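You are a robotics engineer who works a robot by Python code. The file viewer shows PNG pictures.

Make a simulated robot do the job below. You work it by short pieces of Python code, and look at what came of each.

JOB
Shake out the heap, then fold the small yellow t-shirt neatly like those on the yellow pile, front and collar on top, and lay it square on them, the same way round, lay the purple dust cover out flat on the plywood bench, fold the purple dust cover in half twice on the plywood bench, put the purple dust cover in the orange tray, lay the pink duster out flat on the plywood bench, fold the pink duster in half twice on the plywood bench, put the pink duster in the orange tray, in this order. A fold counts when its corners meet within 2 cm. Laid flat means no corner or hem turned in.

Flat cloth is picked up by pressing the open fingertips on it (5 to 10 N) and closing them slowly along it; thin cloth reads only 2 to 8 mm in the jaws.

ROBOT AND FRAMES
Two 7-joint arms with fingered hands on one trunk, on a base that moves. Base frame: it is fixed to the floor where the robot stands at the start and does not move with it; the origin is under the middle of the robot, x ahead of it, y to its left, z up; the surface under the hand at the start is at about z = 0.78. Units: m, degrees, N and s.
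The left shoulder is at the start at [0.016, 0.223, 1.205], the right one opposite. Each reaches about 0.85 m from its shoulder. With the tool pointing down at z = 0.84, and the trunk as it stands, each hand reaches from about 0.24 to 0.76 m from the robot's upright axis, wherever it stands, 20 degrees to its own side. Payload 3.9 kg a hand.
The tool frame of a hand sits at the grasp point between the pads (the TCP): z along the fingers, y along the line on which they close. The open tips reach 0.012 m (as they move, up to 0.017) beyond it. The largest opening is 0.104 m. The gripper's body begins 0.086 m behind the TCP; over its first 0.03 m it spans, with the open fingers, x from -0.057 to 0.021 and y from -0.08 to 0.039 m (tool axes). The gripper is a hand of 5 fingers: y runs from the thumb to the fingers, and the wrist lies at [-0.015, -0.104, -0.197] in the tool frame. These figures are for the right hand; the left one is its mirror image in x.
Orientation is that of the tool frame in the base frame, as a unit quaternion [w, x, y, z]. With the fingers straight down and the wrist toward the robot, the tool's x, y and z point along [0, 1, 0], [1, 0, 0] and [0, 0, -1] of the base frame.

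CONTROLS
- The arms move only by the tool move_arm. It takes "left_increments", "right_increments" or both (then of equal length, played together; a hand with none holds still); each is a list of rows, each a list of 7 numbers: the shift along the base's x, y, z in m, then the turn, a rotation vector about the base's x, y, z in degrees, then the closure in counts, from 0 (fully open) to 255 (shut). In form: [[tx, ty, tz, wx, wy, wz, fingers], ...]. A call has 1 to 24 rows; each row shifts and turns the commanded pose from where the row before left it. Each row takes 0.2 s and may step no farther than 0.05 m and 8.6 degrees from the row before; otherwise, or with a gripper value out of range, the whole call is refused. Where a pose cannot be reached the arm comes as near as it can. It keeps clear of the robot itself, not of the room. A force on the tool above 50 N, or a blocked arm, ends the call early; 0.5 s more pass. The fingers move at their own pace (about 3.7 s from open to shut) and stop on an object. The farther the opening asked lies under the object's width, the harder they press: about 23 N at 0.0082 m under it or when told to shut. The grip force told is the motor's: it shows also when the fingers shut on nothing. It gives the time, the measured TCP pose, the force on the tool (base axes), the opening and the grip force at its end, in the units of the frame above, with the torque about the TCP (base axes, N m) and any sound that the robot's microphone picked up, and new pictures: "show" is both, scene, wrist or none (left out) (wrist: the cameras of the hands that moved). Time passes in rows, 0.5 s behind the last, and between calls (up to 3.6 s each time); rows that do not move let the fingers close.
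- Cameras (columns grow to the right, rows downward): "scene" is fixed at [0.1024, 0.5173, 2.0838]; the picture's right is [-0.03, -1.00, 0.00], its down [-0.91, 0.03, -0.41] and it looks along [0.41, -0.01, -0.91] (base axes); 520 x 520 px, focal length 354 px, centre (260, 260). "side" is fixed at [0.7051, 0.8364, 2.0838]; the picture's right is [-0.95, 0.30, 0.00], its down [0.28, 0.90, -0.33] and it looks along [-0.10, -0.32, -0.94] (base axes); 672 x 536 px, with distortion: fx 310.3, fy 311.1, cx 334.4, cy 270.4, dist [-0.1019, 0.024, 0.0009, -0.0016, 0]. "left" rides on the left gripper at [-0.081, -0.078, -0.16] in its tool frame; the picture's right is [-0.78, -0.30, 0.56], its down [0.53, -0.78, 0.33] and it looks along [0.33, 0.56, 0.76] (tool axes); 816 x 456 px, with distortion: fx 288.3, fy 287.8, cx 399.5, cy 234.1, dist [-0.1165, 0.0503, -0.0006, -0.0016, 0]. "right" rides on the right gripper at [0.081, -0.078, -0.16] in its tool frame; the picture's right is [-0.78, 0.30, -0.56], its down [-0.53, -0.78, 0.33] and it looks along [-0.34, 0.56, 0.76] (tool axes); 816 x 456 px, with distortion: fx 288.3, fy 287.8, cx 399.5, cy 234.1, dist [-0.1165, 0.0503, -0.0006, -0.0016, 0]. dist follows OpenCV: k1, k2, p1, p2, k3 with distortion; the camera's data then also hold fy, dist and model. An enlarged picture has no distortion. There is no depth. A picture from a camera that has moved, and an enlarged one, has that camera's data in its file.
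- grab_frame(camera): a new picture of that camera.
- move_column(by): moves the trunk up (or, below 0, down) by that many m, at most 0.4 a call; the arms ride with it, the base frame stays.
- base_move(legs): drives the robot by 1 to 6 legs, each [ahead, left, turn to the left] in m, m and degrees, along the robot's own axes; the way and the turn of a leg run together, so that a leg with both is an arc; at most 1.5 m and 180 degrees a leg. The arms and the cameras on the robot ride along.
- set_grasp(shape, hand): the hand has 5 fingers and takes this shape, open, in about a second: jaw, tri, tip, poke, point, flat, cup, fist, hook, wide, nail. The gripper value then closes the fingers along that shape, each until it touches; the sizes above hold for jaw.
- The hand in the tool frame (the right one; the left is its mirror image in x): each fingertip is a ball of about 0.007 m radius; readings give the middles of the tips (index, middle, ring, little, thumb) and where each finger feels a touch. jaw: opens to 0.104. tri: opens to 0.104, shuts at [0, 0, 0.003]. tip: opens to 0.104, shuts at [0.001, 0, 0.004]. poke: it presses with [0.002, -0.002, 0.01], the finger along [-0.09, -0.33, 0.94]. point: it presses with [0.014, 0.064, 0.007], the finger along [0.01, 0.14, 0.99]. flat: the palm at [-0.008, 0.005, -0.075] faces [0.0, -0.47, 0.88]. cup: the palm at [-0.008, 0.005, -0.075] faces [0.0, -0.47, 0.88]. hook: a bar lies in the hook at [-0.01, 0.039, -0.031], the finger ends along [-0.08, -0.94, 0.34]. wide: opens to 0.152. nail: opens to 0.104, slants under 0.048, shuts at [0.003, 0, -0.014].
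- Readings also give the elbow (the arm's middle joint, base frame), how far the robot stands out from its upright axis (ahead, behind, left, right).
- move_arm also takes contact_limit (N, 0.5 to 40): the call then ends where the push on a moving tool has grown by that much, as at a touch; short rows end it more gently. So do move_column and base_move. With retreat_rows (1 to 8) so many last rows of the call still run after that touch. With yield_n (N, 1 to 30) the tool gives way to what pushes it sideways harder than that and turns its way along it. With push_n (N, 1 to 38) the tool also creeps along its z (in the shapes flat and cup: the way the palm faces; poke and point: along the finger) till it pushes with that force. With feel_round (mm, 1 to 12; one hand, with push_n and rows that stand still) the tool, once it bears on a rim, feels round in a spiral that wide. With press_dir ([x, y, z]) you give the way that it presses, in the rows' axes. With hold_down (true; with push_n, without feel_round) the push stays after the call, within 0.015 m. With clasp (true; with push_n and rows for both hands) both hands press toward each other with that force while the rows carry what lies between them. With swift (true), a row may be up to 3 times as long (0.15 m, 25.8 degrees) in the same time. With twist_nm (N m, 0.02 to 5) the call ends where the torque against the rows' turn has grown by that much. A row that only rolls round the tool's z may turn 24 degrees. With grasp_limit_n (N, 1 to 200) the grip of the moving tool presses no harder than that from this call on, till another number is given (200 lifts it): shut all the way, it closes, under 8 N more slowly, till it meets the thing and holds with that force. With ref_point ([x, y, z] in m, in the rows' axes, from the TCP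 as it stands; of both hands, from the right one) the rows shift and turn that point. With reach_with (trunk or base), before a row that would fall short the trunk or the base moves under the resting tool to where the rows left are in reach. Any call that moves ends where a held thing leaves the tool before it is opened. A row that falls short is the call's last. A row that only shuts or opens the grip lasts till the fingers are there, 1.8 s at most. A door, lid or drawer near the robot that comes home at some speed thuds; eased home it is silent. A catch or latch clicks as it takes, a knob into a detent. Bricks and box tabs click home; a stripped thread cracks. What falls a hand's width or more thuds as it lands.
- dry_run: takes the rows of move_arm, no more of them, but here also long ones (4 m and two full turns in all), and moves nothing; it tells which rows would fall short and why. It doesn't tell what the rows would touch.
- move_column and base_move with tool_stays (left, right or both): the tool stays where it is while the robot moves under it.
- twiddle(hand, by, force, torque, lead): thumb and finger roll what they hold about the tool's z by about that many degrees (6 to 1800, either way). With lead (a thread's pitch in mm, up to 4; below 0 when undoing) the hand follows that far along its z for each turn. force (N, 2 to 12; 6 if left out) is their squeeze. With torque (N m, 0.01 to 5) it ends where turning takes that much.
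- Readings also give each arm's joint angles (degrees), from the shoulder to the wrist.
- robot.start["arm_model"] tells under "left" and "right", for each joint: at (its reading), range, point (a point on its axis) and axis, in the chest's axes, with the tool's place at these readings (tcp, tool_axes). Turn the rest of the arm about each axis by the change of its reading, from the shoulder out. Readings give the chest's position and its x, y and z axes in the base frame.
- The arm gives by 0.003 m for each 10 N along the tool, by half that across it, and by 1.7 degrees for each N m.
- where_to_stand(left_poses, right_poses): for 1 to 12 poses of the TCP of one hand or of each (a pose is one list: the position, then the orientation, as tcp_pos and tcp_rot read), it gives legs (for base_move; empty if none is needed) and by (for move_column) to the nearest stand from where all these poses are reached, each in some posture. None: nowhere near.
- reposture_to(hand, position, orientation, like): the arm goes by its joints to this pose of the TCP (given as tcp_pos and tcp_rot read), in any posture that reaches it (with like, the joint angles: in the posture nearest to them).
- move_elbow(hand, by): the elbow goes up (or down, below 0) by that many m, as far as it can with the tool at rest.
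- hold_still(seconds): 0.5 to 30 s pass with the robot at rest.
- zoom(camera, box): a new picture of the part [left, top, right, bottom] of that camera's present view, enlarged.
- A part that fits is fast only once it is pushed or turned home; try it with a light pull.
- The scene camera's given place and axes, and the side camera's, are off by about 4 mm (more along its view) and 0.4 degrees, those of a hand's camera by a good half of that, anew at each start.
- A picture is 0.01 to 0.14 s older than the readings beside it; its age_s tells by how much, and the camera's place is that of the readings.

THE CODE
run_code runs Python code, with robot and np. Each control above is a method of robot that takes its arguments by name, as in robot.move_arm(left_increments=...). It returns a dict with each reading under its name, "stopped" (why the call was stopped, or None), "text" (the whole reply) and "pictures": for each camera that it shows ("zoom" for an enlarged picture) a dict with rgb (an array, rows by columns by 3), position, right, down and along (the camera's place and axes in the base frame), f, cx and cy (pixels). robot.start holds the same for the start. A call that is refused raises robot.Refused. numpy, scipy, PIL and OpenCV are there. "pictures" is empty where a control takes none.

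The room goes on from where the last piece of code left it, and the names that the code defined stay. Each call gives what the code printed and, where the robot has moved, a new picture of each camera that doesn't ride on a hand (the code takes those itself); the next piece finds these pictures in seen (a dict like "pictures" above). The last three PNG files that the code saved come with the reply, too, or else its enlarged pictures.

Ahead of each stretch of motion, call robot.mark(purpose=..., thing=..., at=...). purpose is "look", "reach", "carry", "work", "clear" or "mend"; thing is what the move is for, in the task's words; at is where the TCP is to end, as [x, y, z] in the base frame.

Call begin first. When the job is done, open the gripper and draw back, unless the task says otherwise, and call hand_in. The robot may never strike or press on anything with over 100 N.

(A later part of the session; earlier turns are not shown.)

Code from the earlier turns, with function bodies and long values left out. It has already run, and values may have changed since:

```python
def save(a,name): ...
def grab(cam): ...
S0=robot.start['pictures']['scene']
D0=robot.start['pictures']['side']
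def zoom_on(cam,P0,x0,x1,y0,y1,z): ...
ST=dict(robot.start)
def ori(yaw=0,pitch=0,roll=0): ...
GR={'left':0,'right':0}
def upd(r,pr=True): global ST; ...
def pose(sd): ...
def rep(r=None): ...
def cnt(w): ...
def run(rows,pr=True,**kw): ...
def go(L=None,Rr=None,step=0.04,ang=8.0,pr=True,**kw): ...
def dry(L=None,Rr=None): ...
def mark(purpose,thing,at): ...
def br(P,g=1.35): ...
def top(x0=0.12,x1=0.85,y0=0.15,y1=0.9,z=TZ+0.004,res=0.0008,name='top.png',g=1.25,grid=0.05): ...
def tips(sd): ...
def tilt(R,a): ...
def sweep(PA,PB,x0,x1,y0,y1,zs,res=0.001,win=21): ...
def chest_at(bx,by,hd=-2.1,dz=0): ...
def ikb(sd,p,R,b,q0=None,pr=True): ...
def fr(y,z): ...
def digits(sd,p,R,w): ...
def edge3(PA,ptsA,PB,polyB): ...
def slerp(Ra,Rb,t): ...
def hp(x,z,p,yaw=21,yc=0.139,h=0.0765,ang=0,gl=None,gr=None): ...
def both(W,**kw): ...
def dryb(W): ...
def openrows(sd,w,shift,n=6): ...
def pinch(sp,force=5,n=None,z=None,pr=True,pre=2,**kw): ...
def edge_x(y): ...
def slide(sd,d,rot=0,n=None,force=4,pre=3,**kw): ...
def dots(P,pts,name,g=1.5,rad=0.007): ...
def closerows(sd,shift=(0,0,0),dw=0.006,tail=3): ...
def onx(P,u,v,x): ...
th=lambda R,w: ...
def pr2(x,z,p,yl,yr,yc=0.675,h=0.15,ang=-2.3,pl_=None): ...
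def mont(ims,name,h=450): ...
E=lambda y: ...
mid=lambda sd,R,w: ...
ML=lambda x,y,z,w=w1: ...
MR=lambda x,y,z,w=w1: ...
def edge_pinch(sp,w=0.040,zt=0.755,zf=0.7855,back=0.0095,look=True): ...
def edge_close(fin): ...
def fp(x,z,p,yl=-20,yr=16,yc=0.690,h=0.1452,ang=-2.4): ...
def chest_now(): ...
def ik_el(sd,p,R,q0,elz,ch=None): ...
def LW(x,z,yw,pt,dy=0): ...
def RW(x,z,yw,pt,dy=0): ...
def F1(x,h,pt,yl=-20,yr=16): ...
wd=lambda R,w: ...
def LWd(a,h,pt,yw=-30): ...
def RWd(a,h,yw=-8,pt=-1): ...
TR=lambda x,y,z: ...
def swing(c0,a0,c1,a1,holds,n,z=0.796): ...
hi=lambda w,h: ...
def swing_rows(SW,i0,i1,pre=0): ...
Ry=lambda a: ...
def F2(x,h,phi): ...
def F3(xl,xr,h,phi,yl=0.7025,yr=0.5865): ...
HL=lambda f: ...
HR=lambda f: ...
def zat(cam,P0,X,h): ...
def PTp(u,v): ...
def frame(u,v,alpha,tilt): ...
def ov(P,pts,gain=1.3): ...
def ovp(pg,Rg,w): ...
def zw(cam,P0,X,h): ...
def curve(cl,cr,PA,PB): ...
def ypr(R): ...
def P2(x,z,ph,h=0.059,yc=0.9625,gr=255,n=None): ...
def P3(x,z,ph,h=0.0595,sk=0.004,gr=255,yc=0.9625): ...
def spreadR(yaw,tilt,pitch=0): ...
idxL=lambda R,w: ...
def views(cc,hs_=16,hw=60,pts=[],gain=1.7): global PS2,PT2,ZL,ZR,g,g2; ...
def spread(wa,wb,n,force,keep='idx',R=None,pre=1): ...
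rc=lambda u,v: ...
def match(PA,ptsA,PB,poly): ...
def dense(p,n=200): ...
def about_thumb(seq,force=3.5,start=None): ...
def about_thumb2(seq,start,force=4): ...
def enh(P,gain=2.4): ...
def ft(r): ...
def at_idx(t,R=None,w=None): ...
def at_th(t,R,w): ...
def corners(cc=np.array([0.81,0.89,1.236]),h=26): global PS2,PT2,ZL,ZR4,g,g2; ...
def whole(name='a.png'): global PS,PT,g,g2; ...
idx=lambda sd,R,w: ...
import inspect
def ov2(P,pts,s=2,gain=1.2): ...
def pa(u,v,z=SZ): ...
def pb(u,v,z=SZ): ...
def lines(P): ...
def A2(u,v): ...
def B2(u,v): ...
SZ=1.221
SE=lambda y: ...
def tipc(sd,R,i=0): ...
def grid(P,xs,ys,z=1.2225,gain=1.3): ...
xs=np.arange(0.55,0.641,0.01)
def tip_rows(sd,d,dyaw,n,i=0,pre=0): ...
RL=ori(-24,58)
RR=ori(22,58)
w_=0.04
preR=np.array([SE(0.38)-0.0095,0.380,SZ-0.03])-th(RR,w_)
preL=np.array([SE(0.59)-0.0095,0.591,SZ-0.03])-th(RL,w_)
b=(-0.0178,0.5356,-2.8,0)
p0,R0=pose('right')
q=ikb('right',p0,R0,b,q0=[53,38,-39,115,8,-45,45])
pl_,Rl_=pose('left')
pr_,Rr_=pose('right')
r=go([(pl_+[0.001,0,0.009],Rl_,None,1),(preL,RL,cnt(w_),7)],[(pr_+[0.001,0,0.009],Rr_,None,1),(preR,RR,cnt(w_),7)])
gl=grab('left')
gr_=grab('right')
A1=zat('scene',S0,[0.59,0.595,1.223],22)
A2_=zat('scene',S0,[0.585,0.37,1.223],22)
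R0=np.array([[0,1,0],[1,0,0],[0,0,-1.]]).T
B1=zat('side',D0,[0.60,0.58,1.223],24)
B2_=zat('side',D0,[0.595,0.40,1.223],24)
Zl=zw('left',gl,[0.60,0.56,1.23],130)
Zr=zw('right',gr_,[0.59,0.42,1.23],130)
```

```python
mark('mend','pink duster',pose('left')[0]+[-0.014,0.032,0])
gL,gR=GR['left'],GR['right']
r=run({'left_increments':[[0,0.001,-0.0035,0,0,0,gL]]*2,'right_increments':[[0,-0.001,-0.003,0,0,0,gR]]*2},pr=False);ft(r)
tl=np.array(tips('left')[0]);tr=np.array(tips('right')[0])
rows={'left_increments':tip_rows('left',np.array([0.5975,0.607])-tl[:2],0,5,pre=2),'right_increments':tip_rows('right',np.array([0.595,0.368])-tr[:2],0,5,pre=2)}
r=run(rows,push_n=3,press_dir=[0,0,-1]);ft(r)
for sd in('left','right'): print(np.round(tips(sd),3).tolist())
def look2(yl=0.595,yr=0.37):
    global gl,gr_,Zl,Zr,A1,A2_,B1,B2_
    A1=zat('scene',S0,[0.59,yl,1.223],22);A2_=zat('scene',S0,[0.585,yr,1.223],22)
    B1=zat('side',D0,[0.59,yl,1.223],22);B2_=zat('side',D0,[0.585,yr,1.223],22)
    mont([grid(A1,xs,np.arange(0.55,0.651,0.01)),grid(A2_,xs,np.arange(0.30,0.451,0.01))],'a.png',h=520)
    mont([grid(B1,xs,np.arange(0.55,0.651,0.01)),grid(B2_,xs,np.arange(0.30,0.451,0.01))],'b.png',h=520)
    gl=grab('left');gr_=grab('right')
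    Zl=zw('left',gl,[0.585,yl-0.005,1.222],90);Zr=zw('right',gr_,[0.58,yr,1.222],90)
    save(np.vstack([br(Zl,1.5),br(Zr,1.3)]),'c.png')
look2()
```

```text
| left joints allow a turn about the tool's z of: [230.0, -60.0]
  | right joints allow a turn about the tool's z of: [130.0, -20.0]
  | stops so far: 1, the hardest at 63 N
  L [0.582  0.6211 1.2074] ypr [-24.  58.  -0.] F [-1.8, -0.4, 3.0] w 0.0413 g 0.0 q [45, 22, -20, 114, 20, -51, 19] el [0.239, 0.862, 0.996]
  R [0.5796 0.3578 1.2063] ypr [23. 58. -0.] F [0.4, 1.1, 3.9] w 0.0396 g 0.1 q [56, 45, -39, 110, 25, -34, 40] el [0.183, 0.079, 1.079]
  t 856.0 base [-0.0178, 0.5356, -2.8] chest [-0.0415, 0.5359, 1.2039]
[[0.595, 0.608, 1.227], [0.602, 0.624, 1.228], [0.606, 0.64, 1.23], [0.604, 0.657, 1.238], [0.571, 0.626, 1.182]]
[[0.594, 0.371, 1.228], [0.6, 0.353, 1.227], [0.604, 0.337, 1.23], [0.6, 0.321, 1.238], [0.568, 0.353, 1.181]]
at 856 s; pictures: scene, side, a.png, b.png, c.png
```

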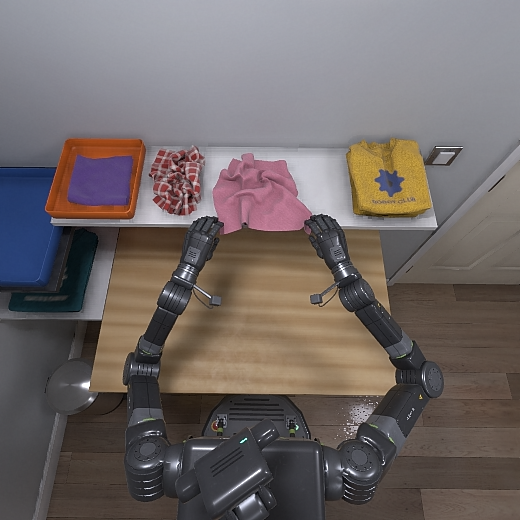

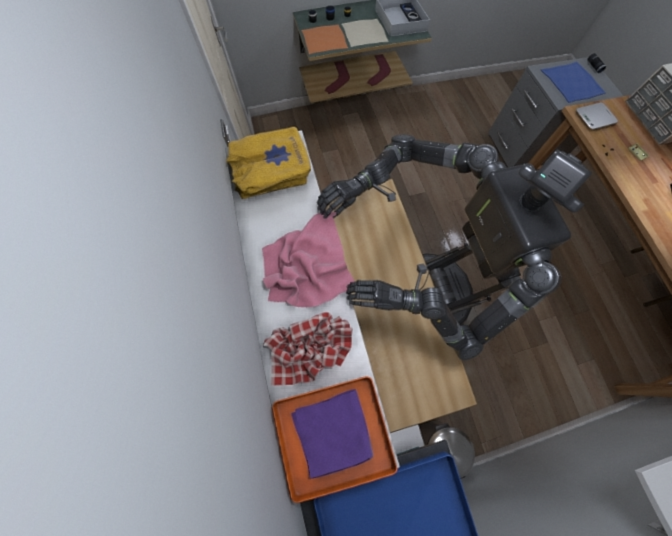

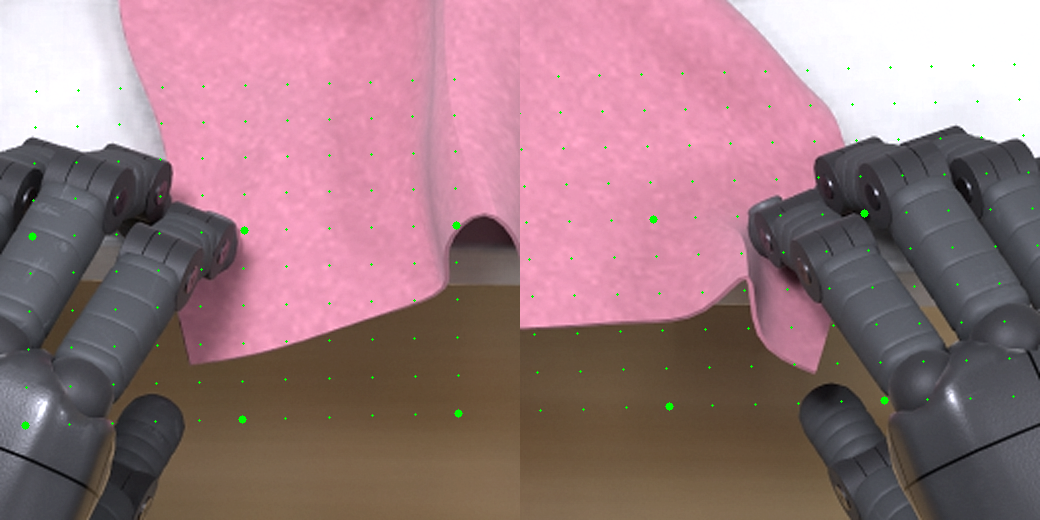

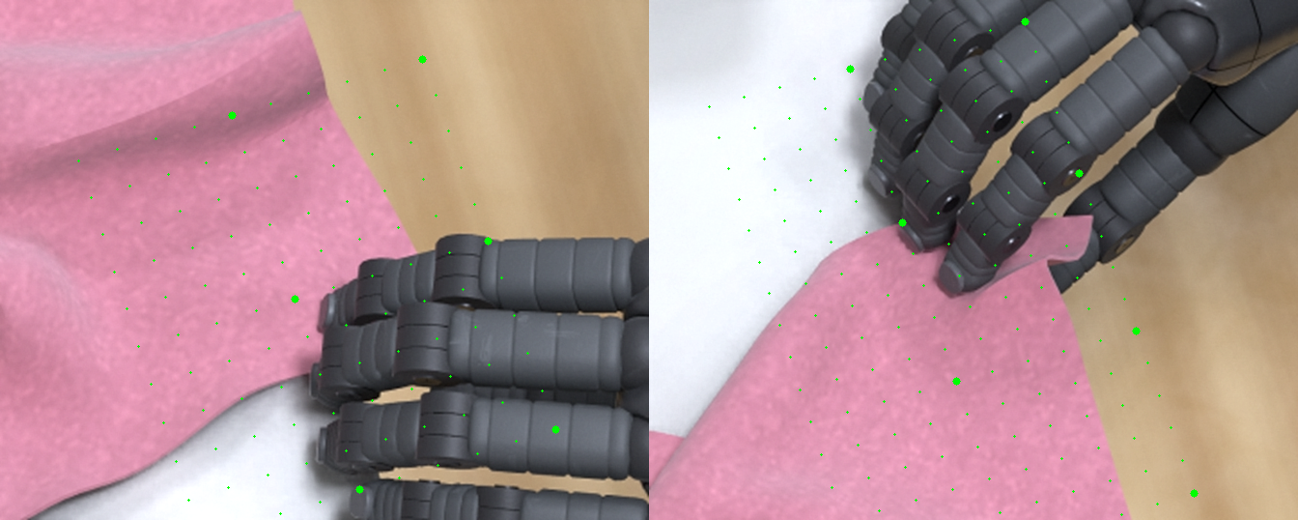

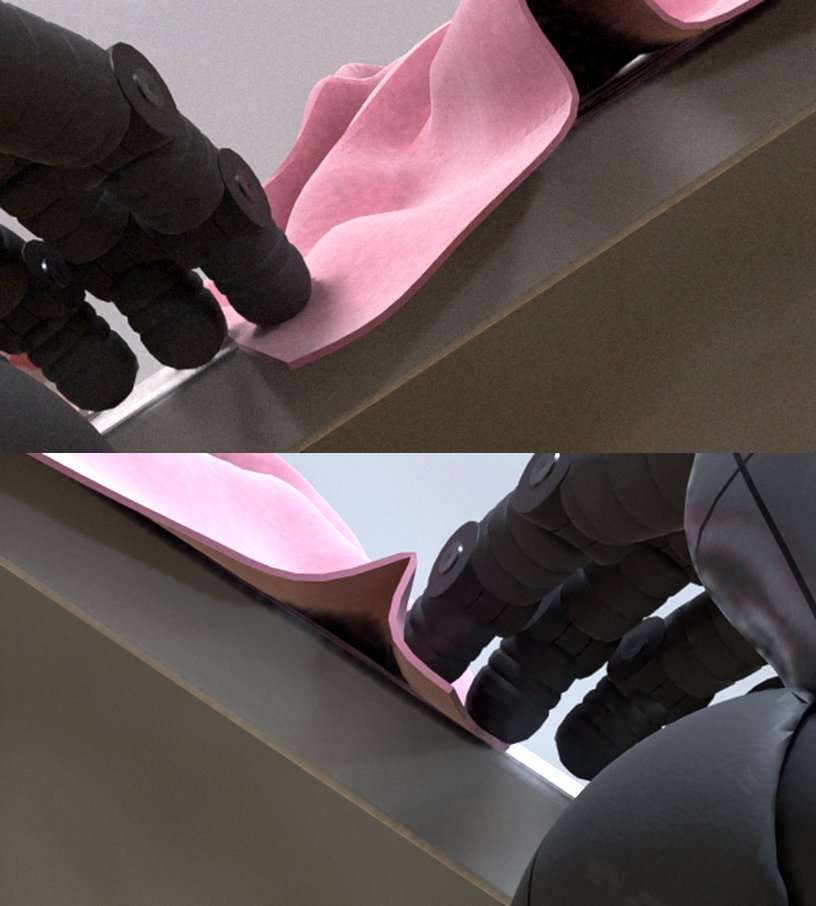

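```python
mark('mend','pink duster',pose('right')[0]+[0.005,-0.012,0.018])
r=run({'right_increments':tip_rows('right',[0.0,-0.007],21,4,pre=1)},push_n=3,press_dir=[0,0,-1],pr=False)
Zq=zw('right',grab('right'),[0.58,0.37,1.222],90)
r=run({'left_increments':[[0,0,0.009,0,0,0,gL]]*2,'right_increments':[[0,0,0.009,0,0,0,gR]]*2})
for sd in('left','right'): print(np.round(tips(sd),3).tolist())
look2()
save(np.vstack([br(Zl,1.5),br(Zr,1.3),br(Zq,1.3)]),'c.png')
```

```text
| left joints allow a turn about the tool's z of: [220.0, -70.0]
  | right joints allow a turn about the tool's z of: [10.0, -300.0]
  | stops so far: 1, the hardest at 63 N
  L [0.5826 0.6203 1.2251] ypr [-24.  58.  -0.] F [-0.8, 0.2, 0.3] w 0.042 g 0.0 q [48, 22, -20, 114, 21, -53, 19] el [0.25, 0.86, 1.007]
  R [0.586  0.3449 1.2161] ypr [43. 58. -0.] F [0.4, 0.2, -0.3] w 0.0372 g 0.1 q [112, 56, -114, 93, 57, 16, 44] el [0.165, 0.043, 1.268]
  t 858.6 base [-0.0177, 0.5355, -2.8] chest [-0.0404, 0.5353, 1.2038]
[[0.597, 0.607, 1.246], [0.603, 0.624, 1.246], [0.607, 0.639, 1.248], [0.604, 0.656, 1.255], [0.571, 0.626, 1.2]]
[[0.595, 0.361, 1.235], [0.606, 0.348, 1.236], [0.616, 0.335, 1.24], [0.618, 0.318, 1.248], [0.576, 0.336, 1.191]]
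at 859 s; pictures: scene, side, a.png, b.png, c.png
```

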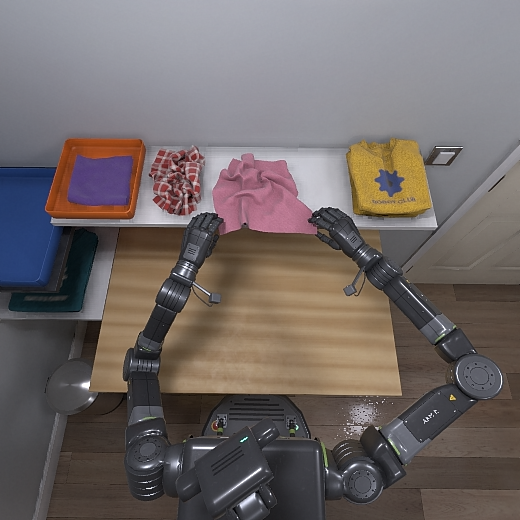

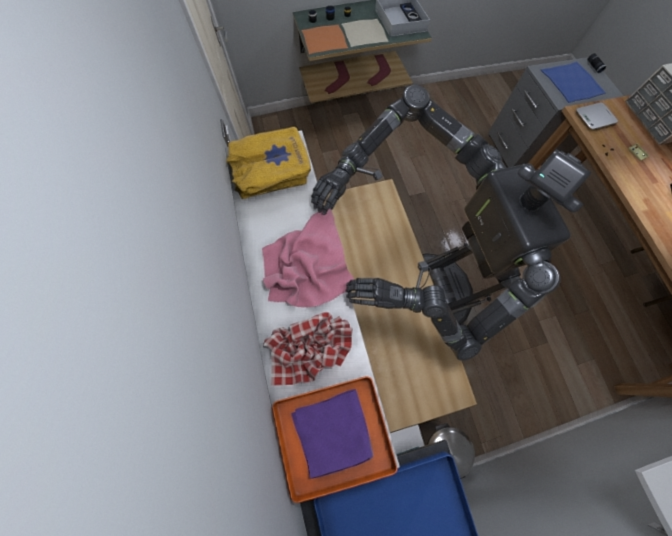

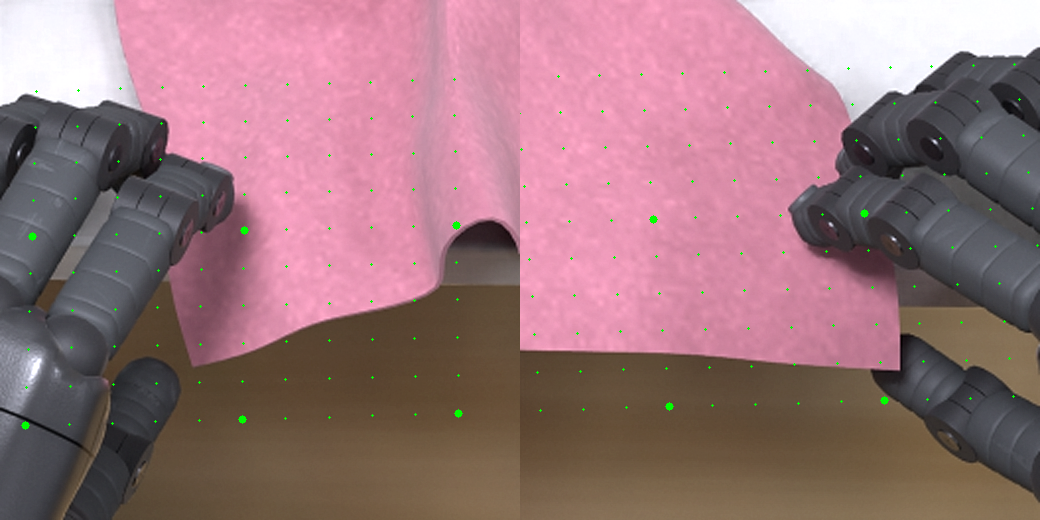

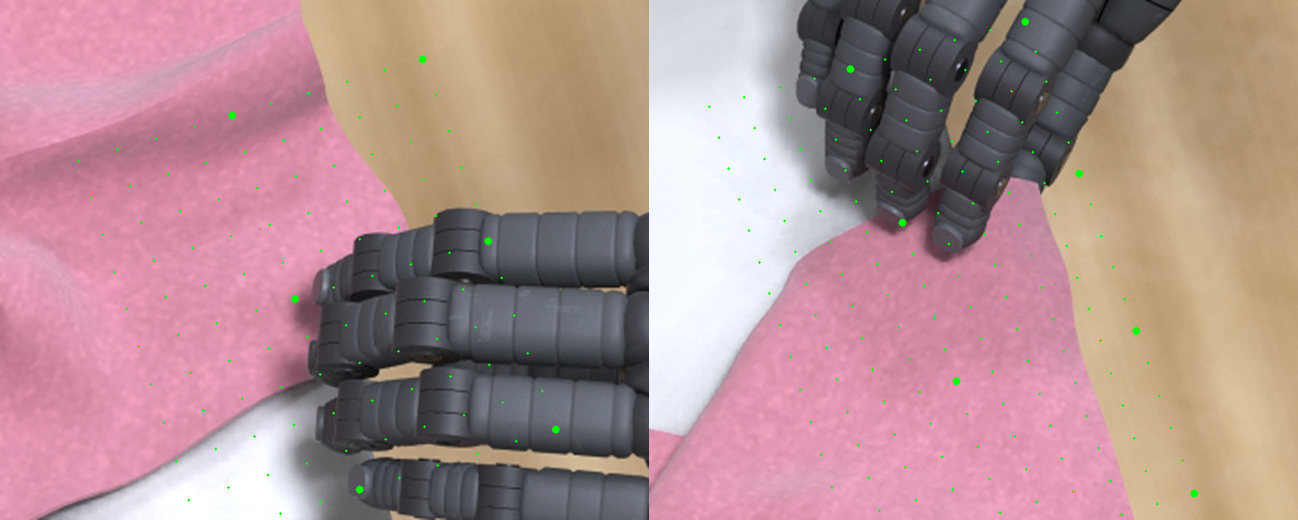

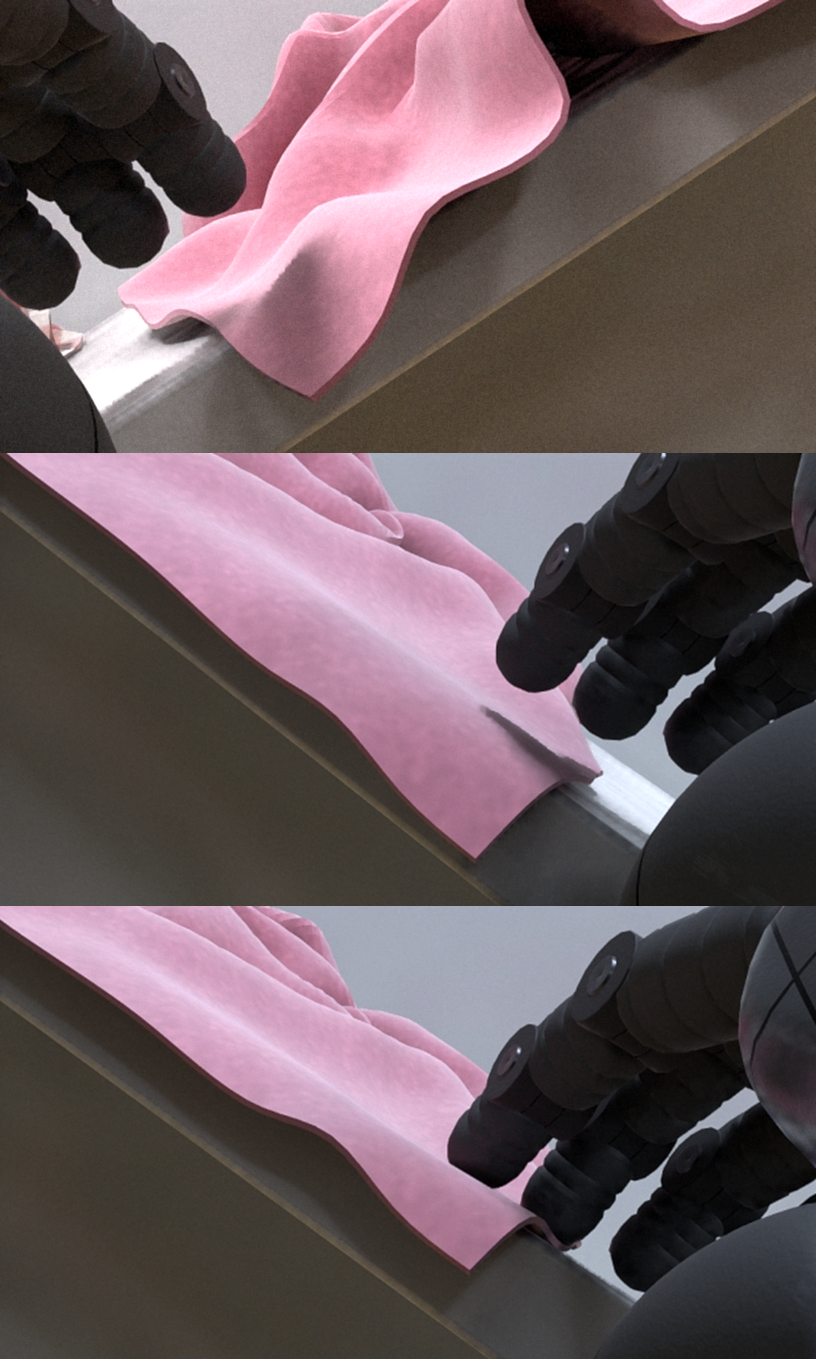

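```python
w_=0.056
RL=ori(-24,58);RR=ori(22,58)
yL,yR=0.593,0.368
preR=np.array([SE(yR)-0.0095,yR,SZ-0.032])-th(RR,w_);preL=np.array([SE(yL)-0.0095,yL,SZ-0.032])-th(RL,w_)
pl_,Rl_=pose('left');pr_,Rr_=pose('right')
mark('reach','pink duster',preR)
r=go([(pl_+[0.002,0,-0.004],Rl_,cnt(w_),3),(preL,RL,cnt(w_),7)],[(pr_+[-0.001,0,0.006],ori(38,58),cnt(w_),3),(preR,RR,cnt(w_),7)]);ft(r)
for sd in('left','right'): print(np.round(tips(sd),3).tolist())
look2()
```

```text
| left joints allow a turn about the tool's z of: [220.0, -50.0]
  | right joints allow a turn about the tool's z of: [130.0, -20.0]
  | stops so far: 1, the hardest at 63 N
  L [0.5999 0.5872 1.2204] ypr [-24.  58.   0.] F [-0.8, 0.2, 0.2] w 0.0547 g 0.2 q [50, 16, -23, 109, 16, -51, 20] el [0.26, 0.83, 1.007]
  R [0.5919 0.3745 1.2202] ypr [22. 58.  1.] F [0.4, -0.1, -0.7] w 0.0542 g 0.0 q [62, 43, -43, 108, 23, -36, 44] el [0.202, 0.089, 1.093]
  t 861.3 base [-0.0177, 0.5356, -2.8] chest [-0.0401, 0.5355, 1.2039]
[[0.618, 0.573, 1.248], [0.624, 0.589, 1.248], [0.628, 0.605, 1.251], [0.626, 0.621, 1.259], [0.584, 0.594, 1.188]]
[[0.61, 0.388, 1.247], [0.617, 0.373, 1.248], [0.621, 0.356, 1.25], [0.616, 0.339, 1.258], [0.576, 0.368, 1.188]]
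at 861 s; pictures: scene, side, a.png, b.png, c.png
```

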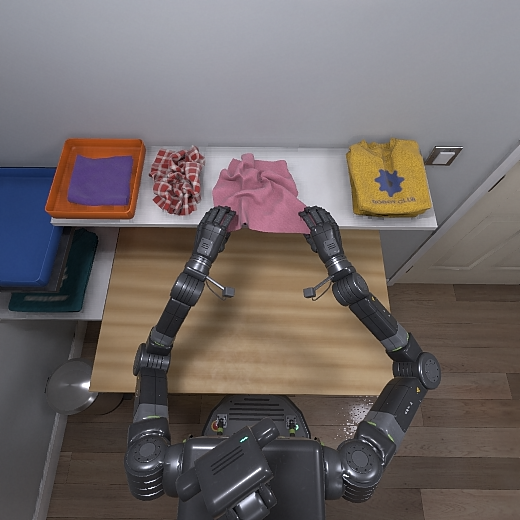

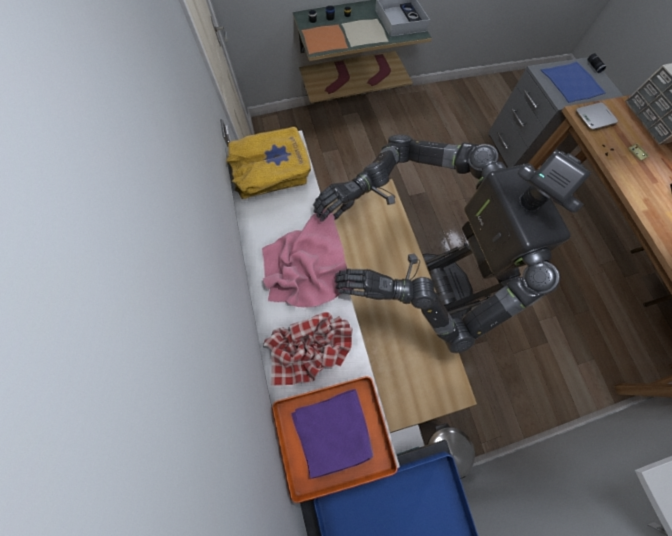

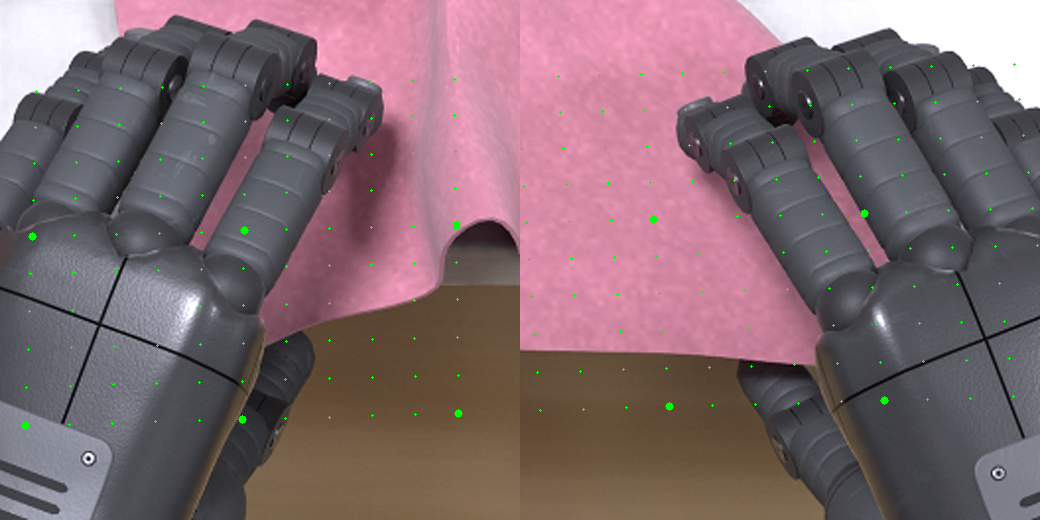

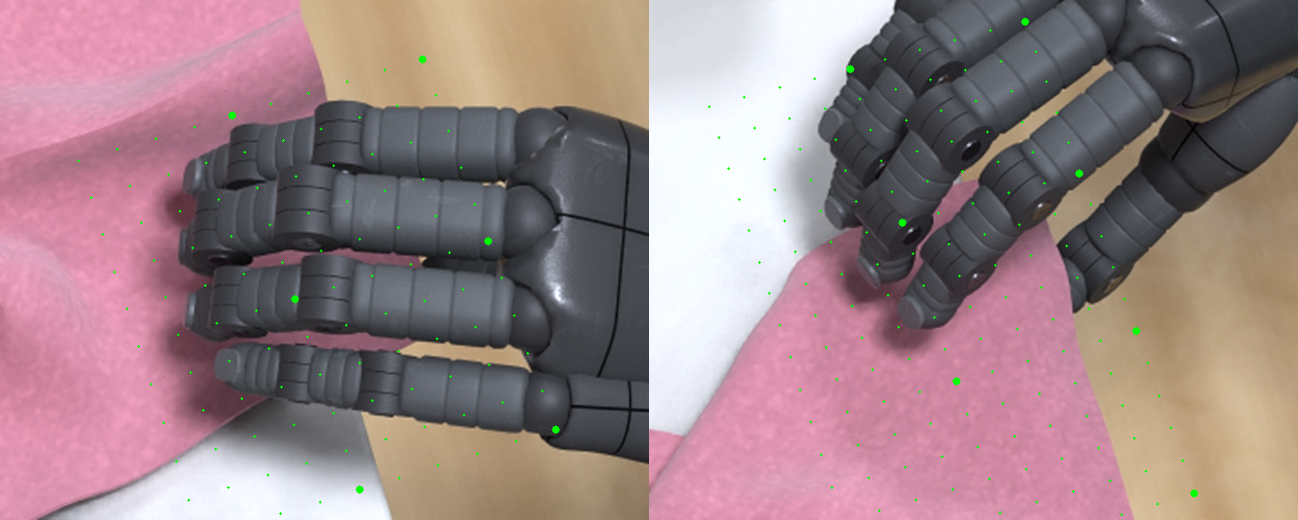

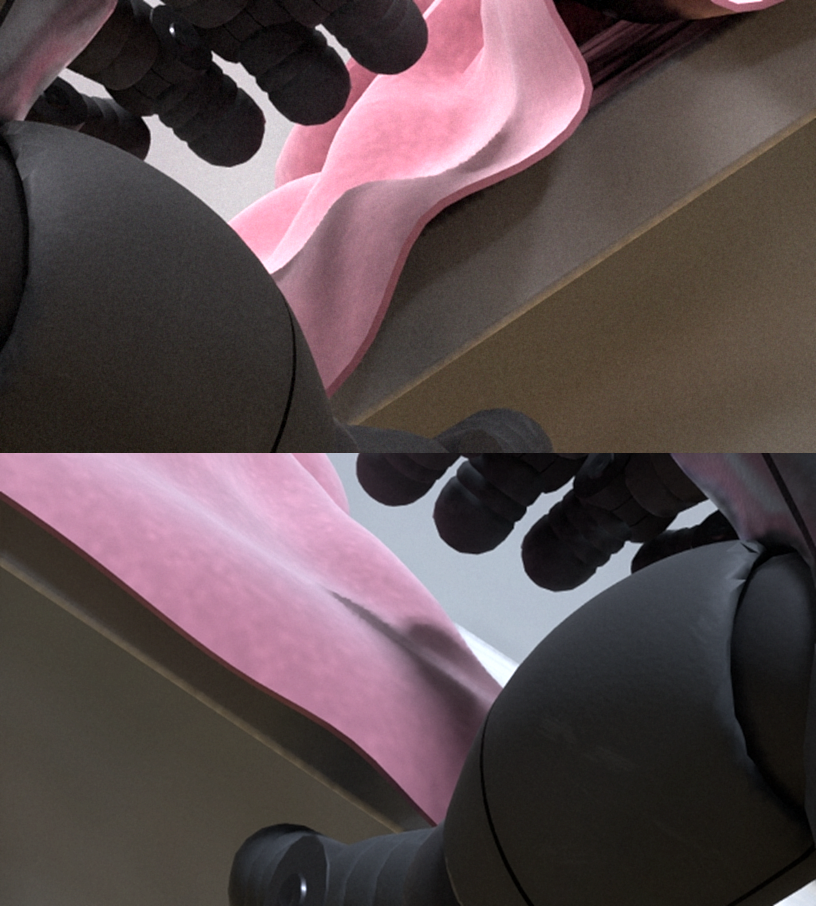

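```python
fin={'left':np.array([SE(yL)-0.0078,yL,SZ+0.0025])-th(RL,0.002),'right':np.array([SE(yR)-0.0078,yR,SZ+0.0025])-th(RR,0.002)}
mark('reach','pink duster',fin['left'])
r=edge_close(fin);ft(r)
for sd in('left','right'): print(np.round(tips(sd),3).tolist())
look2()
```

```text
| left joints allow a turn about the tool's z of: [220.0, -60.0]
  | right joints allow a turn about the tool's z of: [120.0, -20.0]
  | stops so far: 1, the hardest at 63 N
  L [0.589  0.5926 1.2315] ypr [-24.  58.   0.] F [-0.6, 0.3, 0.1] w 0.0 g 22.6 q [50, 17, -22, 111, 17, -54, 20] el [0.262, 0.835, 1.011]
  R [0.5796 0.3693 1.2325] ypr [22. 58.  1.] F [-0.2, 0.5, 1.1] w 0.0 g 23.1 q [62, 45, -43, 110, 26, -37, 44] el [0.197, 0.081, 1.1]
  t 864.8 base [-0.0177, 0.5356, -2.8] chest [-0.0405, 0.5357, 1.2039]
[[0.593, 0.584, 1.233], [0.598, 0.6, 1.231], [0.601, 0.618, 1.231], [0.598, 0.636, 1.239], [0.589, 0.593, 1.223]]
[[0.584, 0.377, 1.233], [0.588, 0.361, 1.233], [0.59, 0.343, 1.231], [0.586, 0.327, 1.24], [0.58, 0.367, 1.226]]
at 865 s; pictures: scene, side, a.png, b.png, c.png
```

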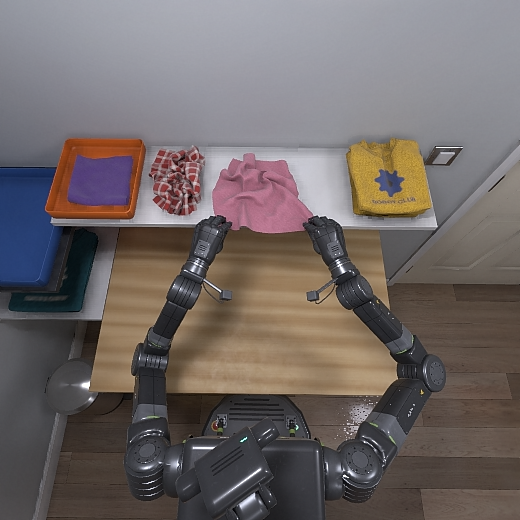

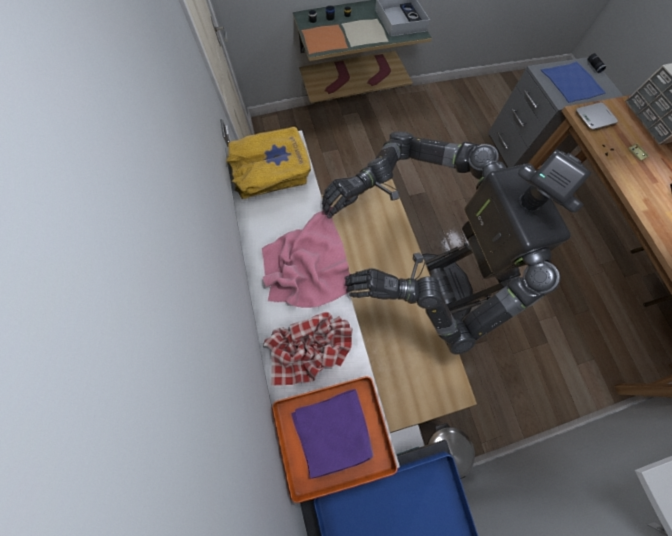

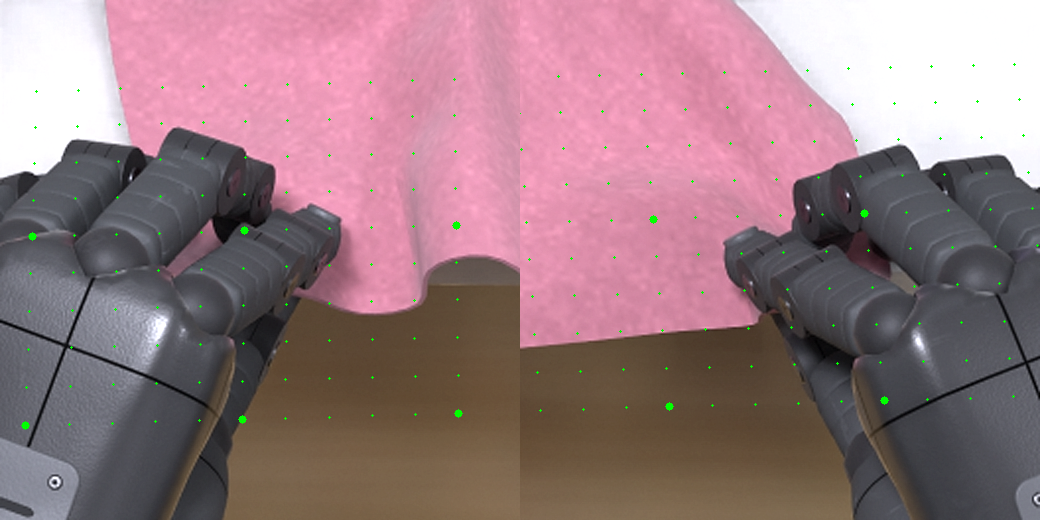

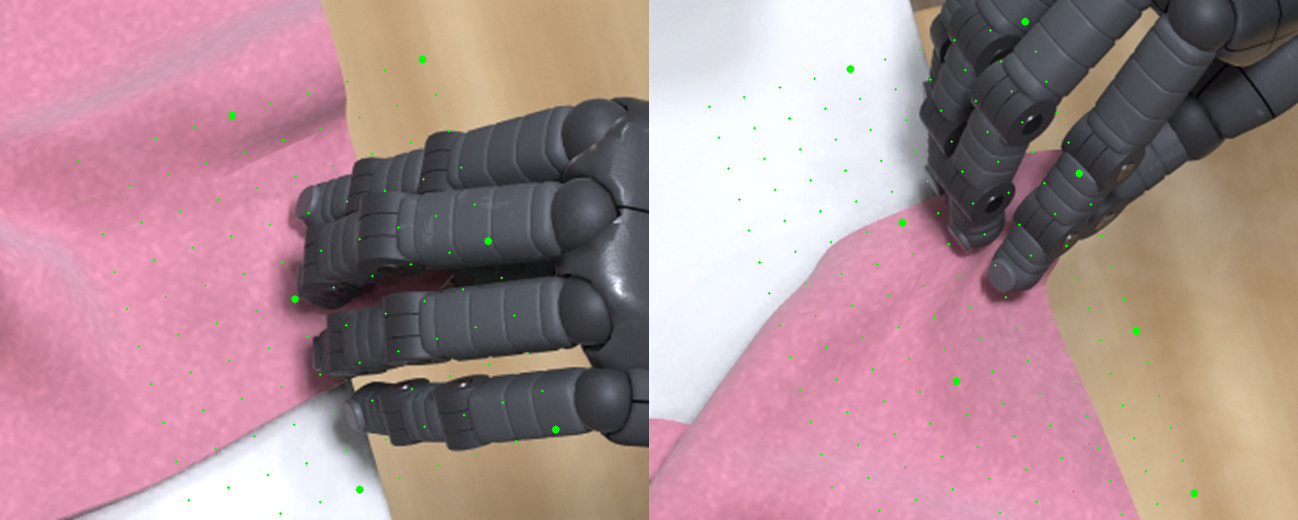

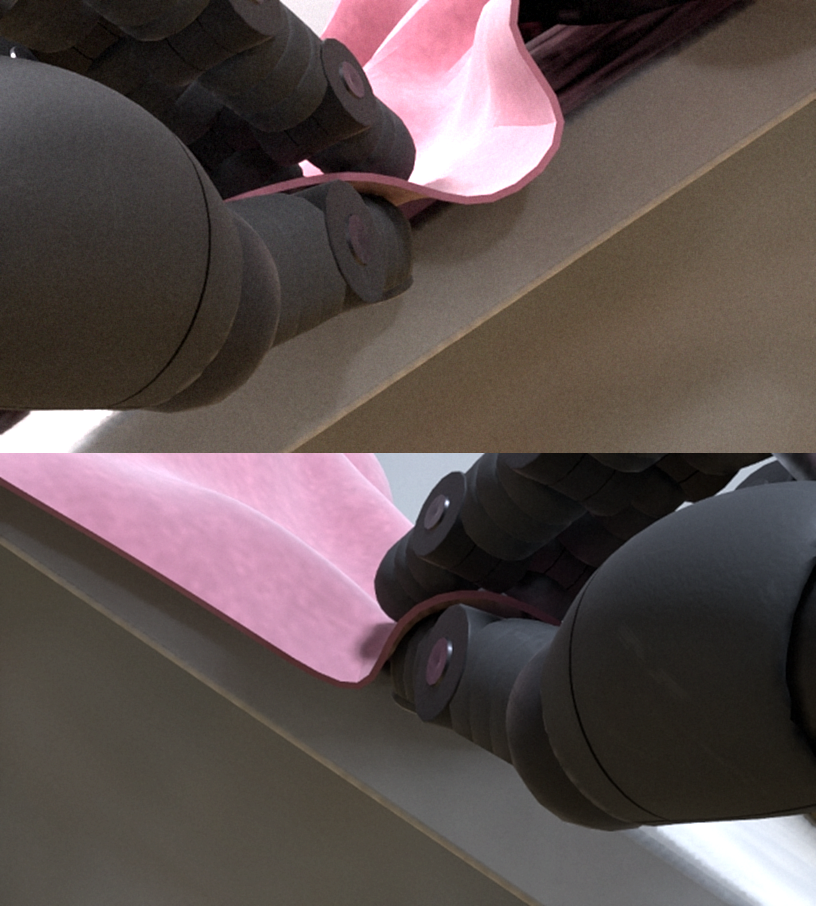

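```python
def Q(x,z,ph,h=0.125,yc=0.535,gr=255,n=None,yl=-29,yr=24,ang=-2.3):
    a=np.radians(ang);e=np.array([-np.sin(a),np.cos(a),0]);c=np.array([x,yc,z])
    L=(c+e*h,Ry(ph)@ori(yl,58),gr);R=(c-e*h,Ry(ph)@ori(yr,58),gr)
    return (L+(n,),R+(n,)) if n else (L,R)
W=[Q(0.575,1.27,2,h=0.117,yc=0.483,yl=-26,yr=22),Q(0.55,1.33,6,h=0.123,yc=0.495,yl=-28,yr=22),Q(0.53,1.37,8,h=0.125,yc=0.51,yr=22)]
dryb(W)
b=(-0.0177,0.5356,-2.8,0)
for w in W: ikb('left',w[0][0],w[0][1],b);ikb('right',w[1][0],w[1][1],b)
```

```text
every row is in reach
l [0.58 0.6  1.27] [59, 24, -25, 111, 25, -58, 25] err 0.0 0.0 el [0.28 0.87 1.06] wr [0.39 0.71 1.29]
r [0.57  0.366 1.27 ] [69, 45, -43, 110, 33, -43, 41] err 0.0 0.0 el [0.21 0.08 1.13] wr [0.37 0.27 1.29]
l [0.555 0.618 1.33 ] [69, 27, -24, 110, 38, -67, 26] err 0.0 0.0 el [0.3  0.88 1.11] wr [0.37 0.74 1.37]
r [0.545 0.372 1.33 ] [82, 45, -45, 110, 44, -54, 41] err 0.0 0.0 el [0.22 0.08 1.18] wr [0.35 0.27 1.37]
l [0.535 0.635 1.37 ] [77, 30, -23, 109, 45, -72, 27] err 0.0 0.0 el [0.3  0.9  1.15] wr [0.35 0.76 1.41]
r [0.525 0.385 1.37 ] [90, 43, -45, 109, 49, -61, 42] err 0.0 0.0 el [0.23 0.09 1.21] wr [0.33 0.29 1.41]
at 865 s; pictures: scene, side
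```

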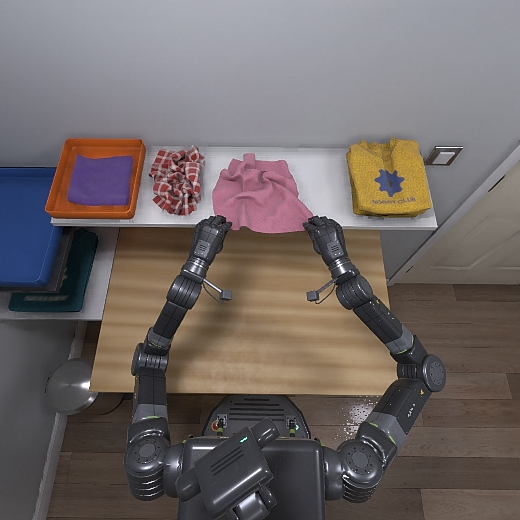

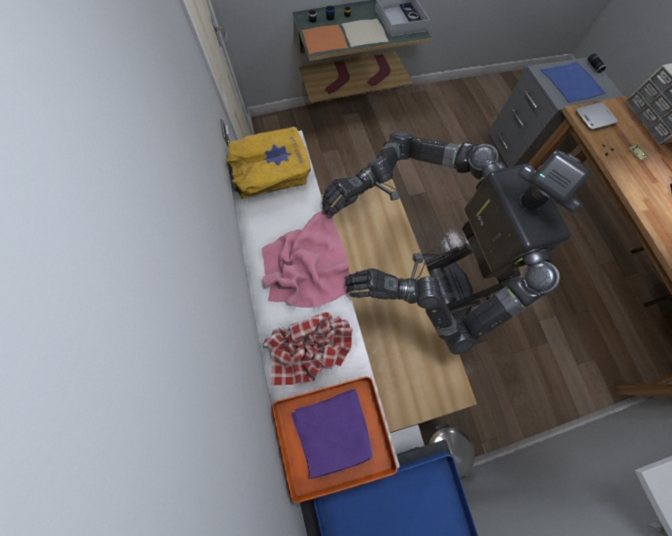

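```python
W=[Q(0.575,1.265,2,h=0.117,yc=0.48,yl=-26,yr=22),Q(0.55,1.305,6,h=0.122,yc=0.48,yl=-28,yr=22),Q(0.52,1.33,8,h=0.124,yc=0.485,yr=22)]
mark('carry','pink duster',W[-1][0][0])
r=both(W,step=0.02)
mark('carry','pink duster',W[-1][0][0]+[-0.135,0.005,0])
r=upd(robot.base_move(legs=[[-0.135,0.0,0.5]]))
gl=grab('left');gr_=grab('right')
mont([br(gl,1.2),br(gr_,1.2)],'c.png',h=456)
save(zoom_on('scene',S0,0.3,0.75,0.28,0.70,1.2)['rgb'],'a.png')
save(zoom_on('side',D0,0.3,0.75,0.28,0.70,1.2)['rgb'],'b.png')
```

```text
| left joints allow a turn about the tool's z of: [200.0, -60.0]
  | right joints allow a turn about the tool's z of: [130.0, -200.0]
  | stops so far: 1, the hardest at 63 N
  L [0.5239 0.6084 1.3306] ypr [-24.  51.  -6.] F [-0.6, -0.1, 0.4] w 0.0 g 23.3 q [68, 20, -18, 115, 36, -78, 24] el [0.304, 0.851, 1.097]
  R [0.5148 0.361  1.3298] ypr [18. 50.  4.] F [0.4, 0.2, 0.0] w 0.0 g 23.9 q [81, 49, -41, 115, 49, -58, 41] el [0.202, 0.064, 1.179]
  t 867.6 base [-0.0177, 0.5356, -2.8] chest [-0.0404, 0.5355, 1.2039]
  | stops so far: 1, the hardest at 63 N
  L [0.3881 0.6205 1.3303] ypr [-23.  51.  -6.] F [-0.8, 0.2, -0.1] w 0.0 g 23.2 q [68, 20, -18, 115, 36, -78, 24] el [0.165, 0.86, 1.097]
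  R [0.3816 0.3727 1.3296] ypr [19. 50.  4.] F [0.1, 0.2, -0.6] w 0.0 g 22.9 q [81, 49, -42, 115, 49, -58, 41] el [0.072, 0.073, 1.179]
  t 869.6 base [-0.1561, 0.5457, -2.0] chest [-0.1759, 0.541, 1.2039]
at 870 s; pictures: scene, side, c.png, a.png, b.png
```

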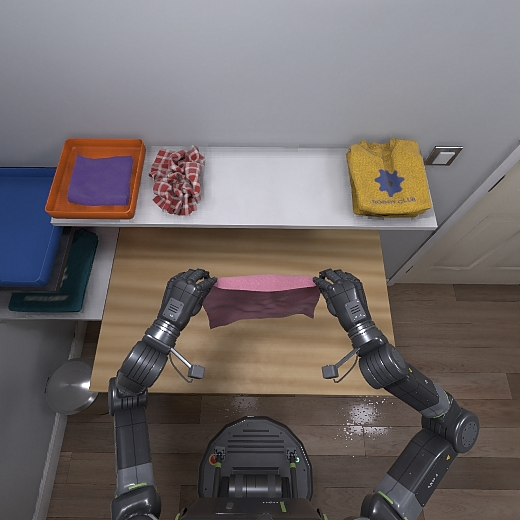

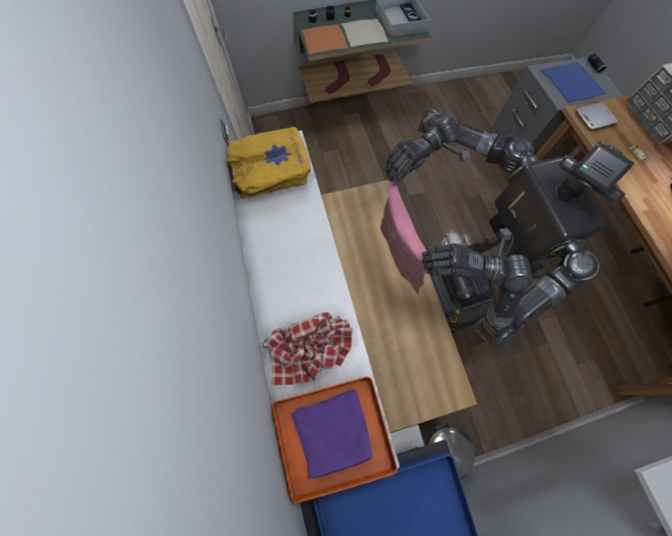

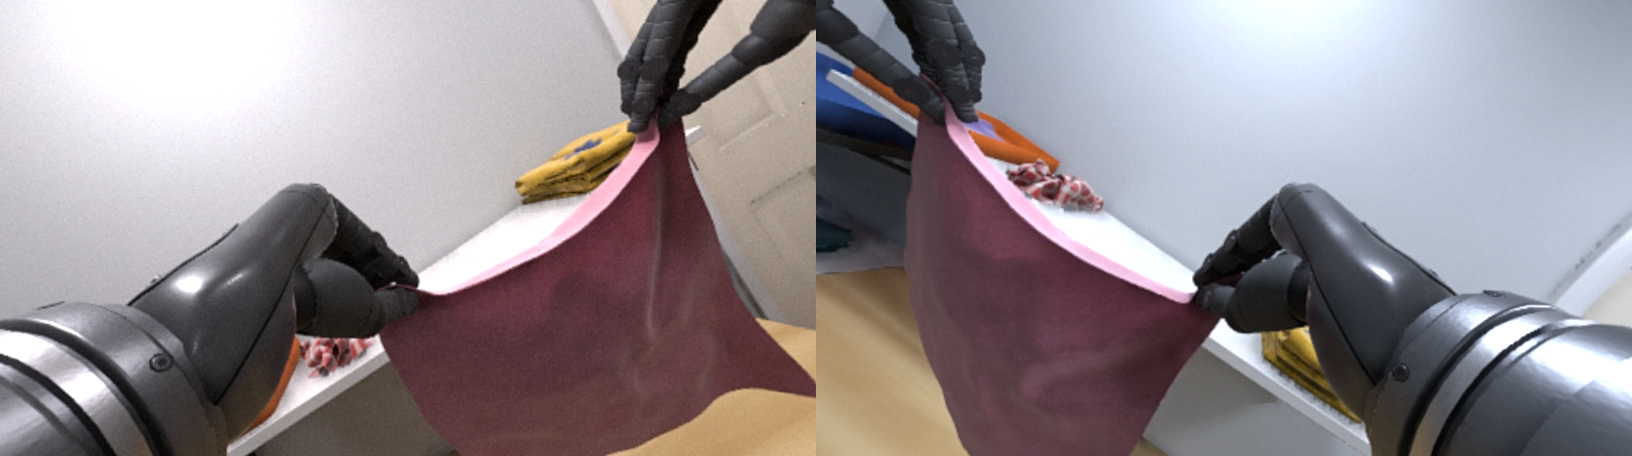

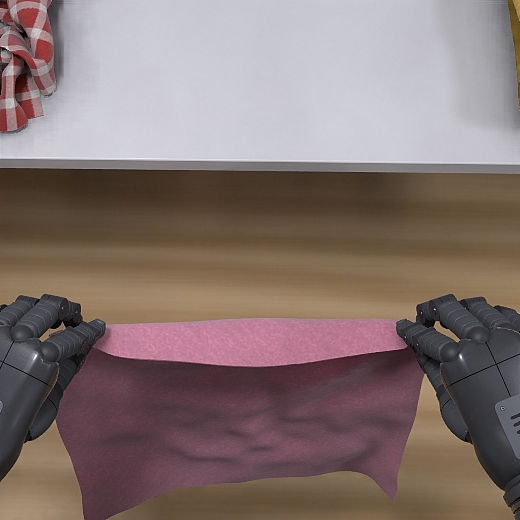

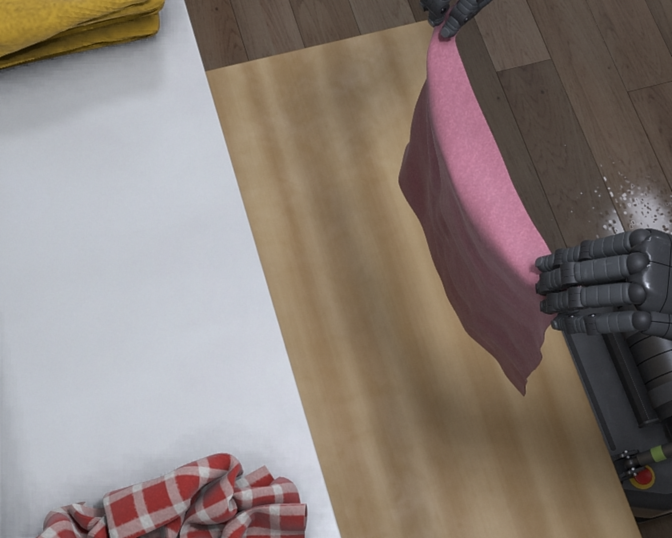

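```python
Pa=zoom_on('scene',S0,0.30,0.45,0.30,0.68,1.1);Pb=zoom_on('side',D0,0.28,0.48,0.32,0.68,1.15)
save(br(Pa,1.5),'a.png');save(br(Pb,1.5),'b.png')
gl=grab('left');gr_=grab('right');Sx=grab('scene')
mont([br(gl,1.5),br(gr_,1.5)],'c.png',h=456)
```

```text
at 874 s; pictures: a.png, b.png, c.png
```

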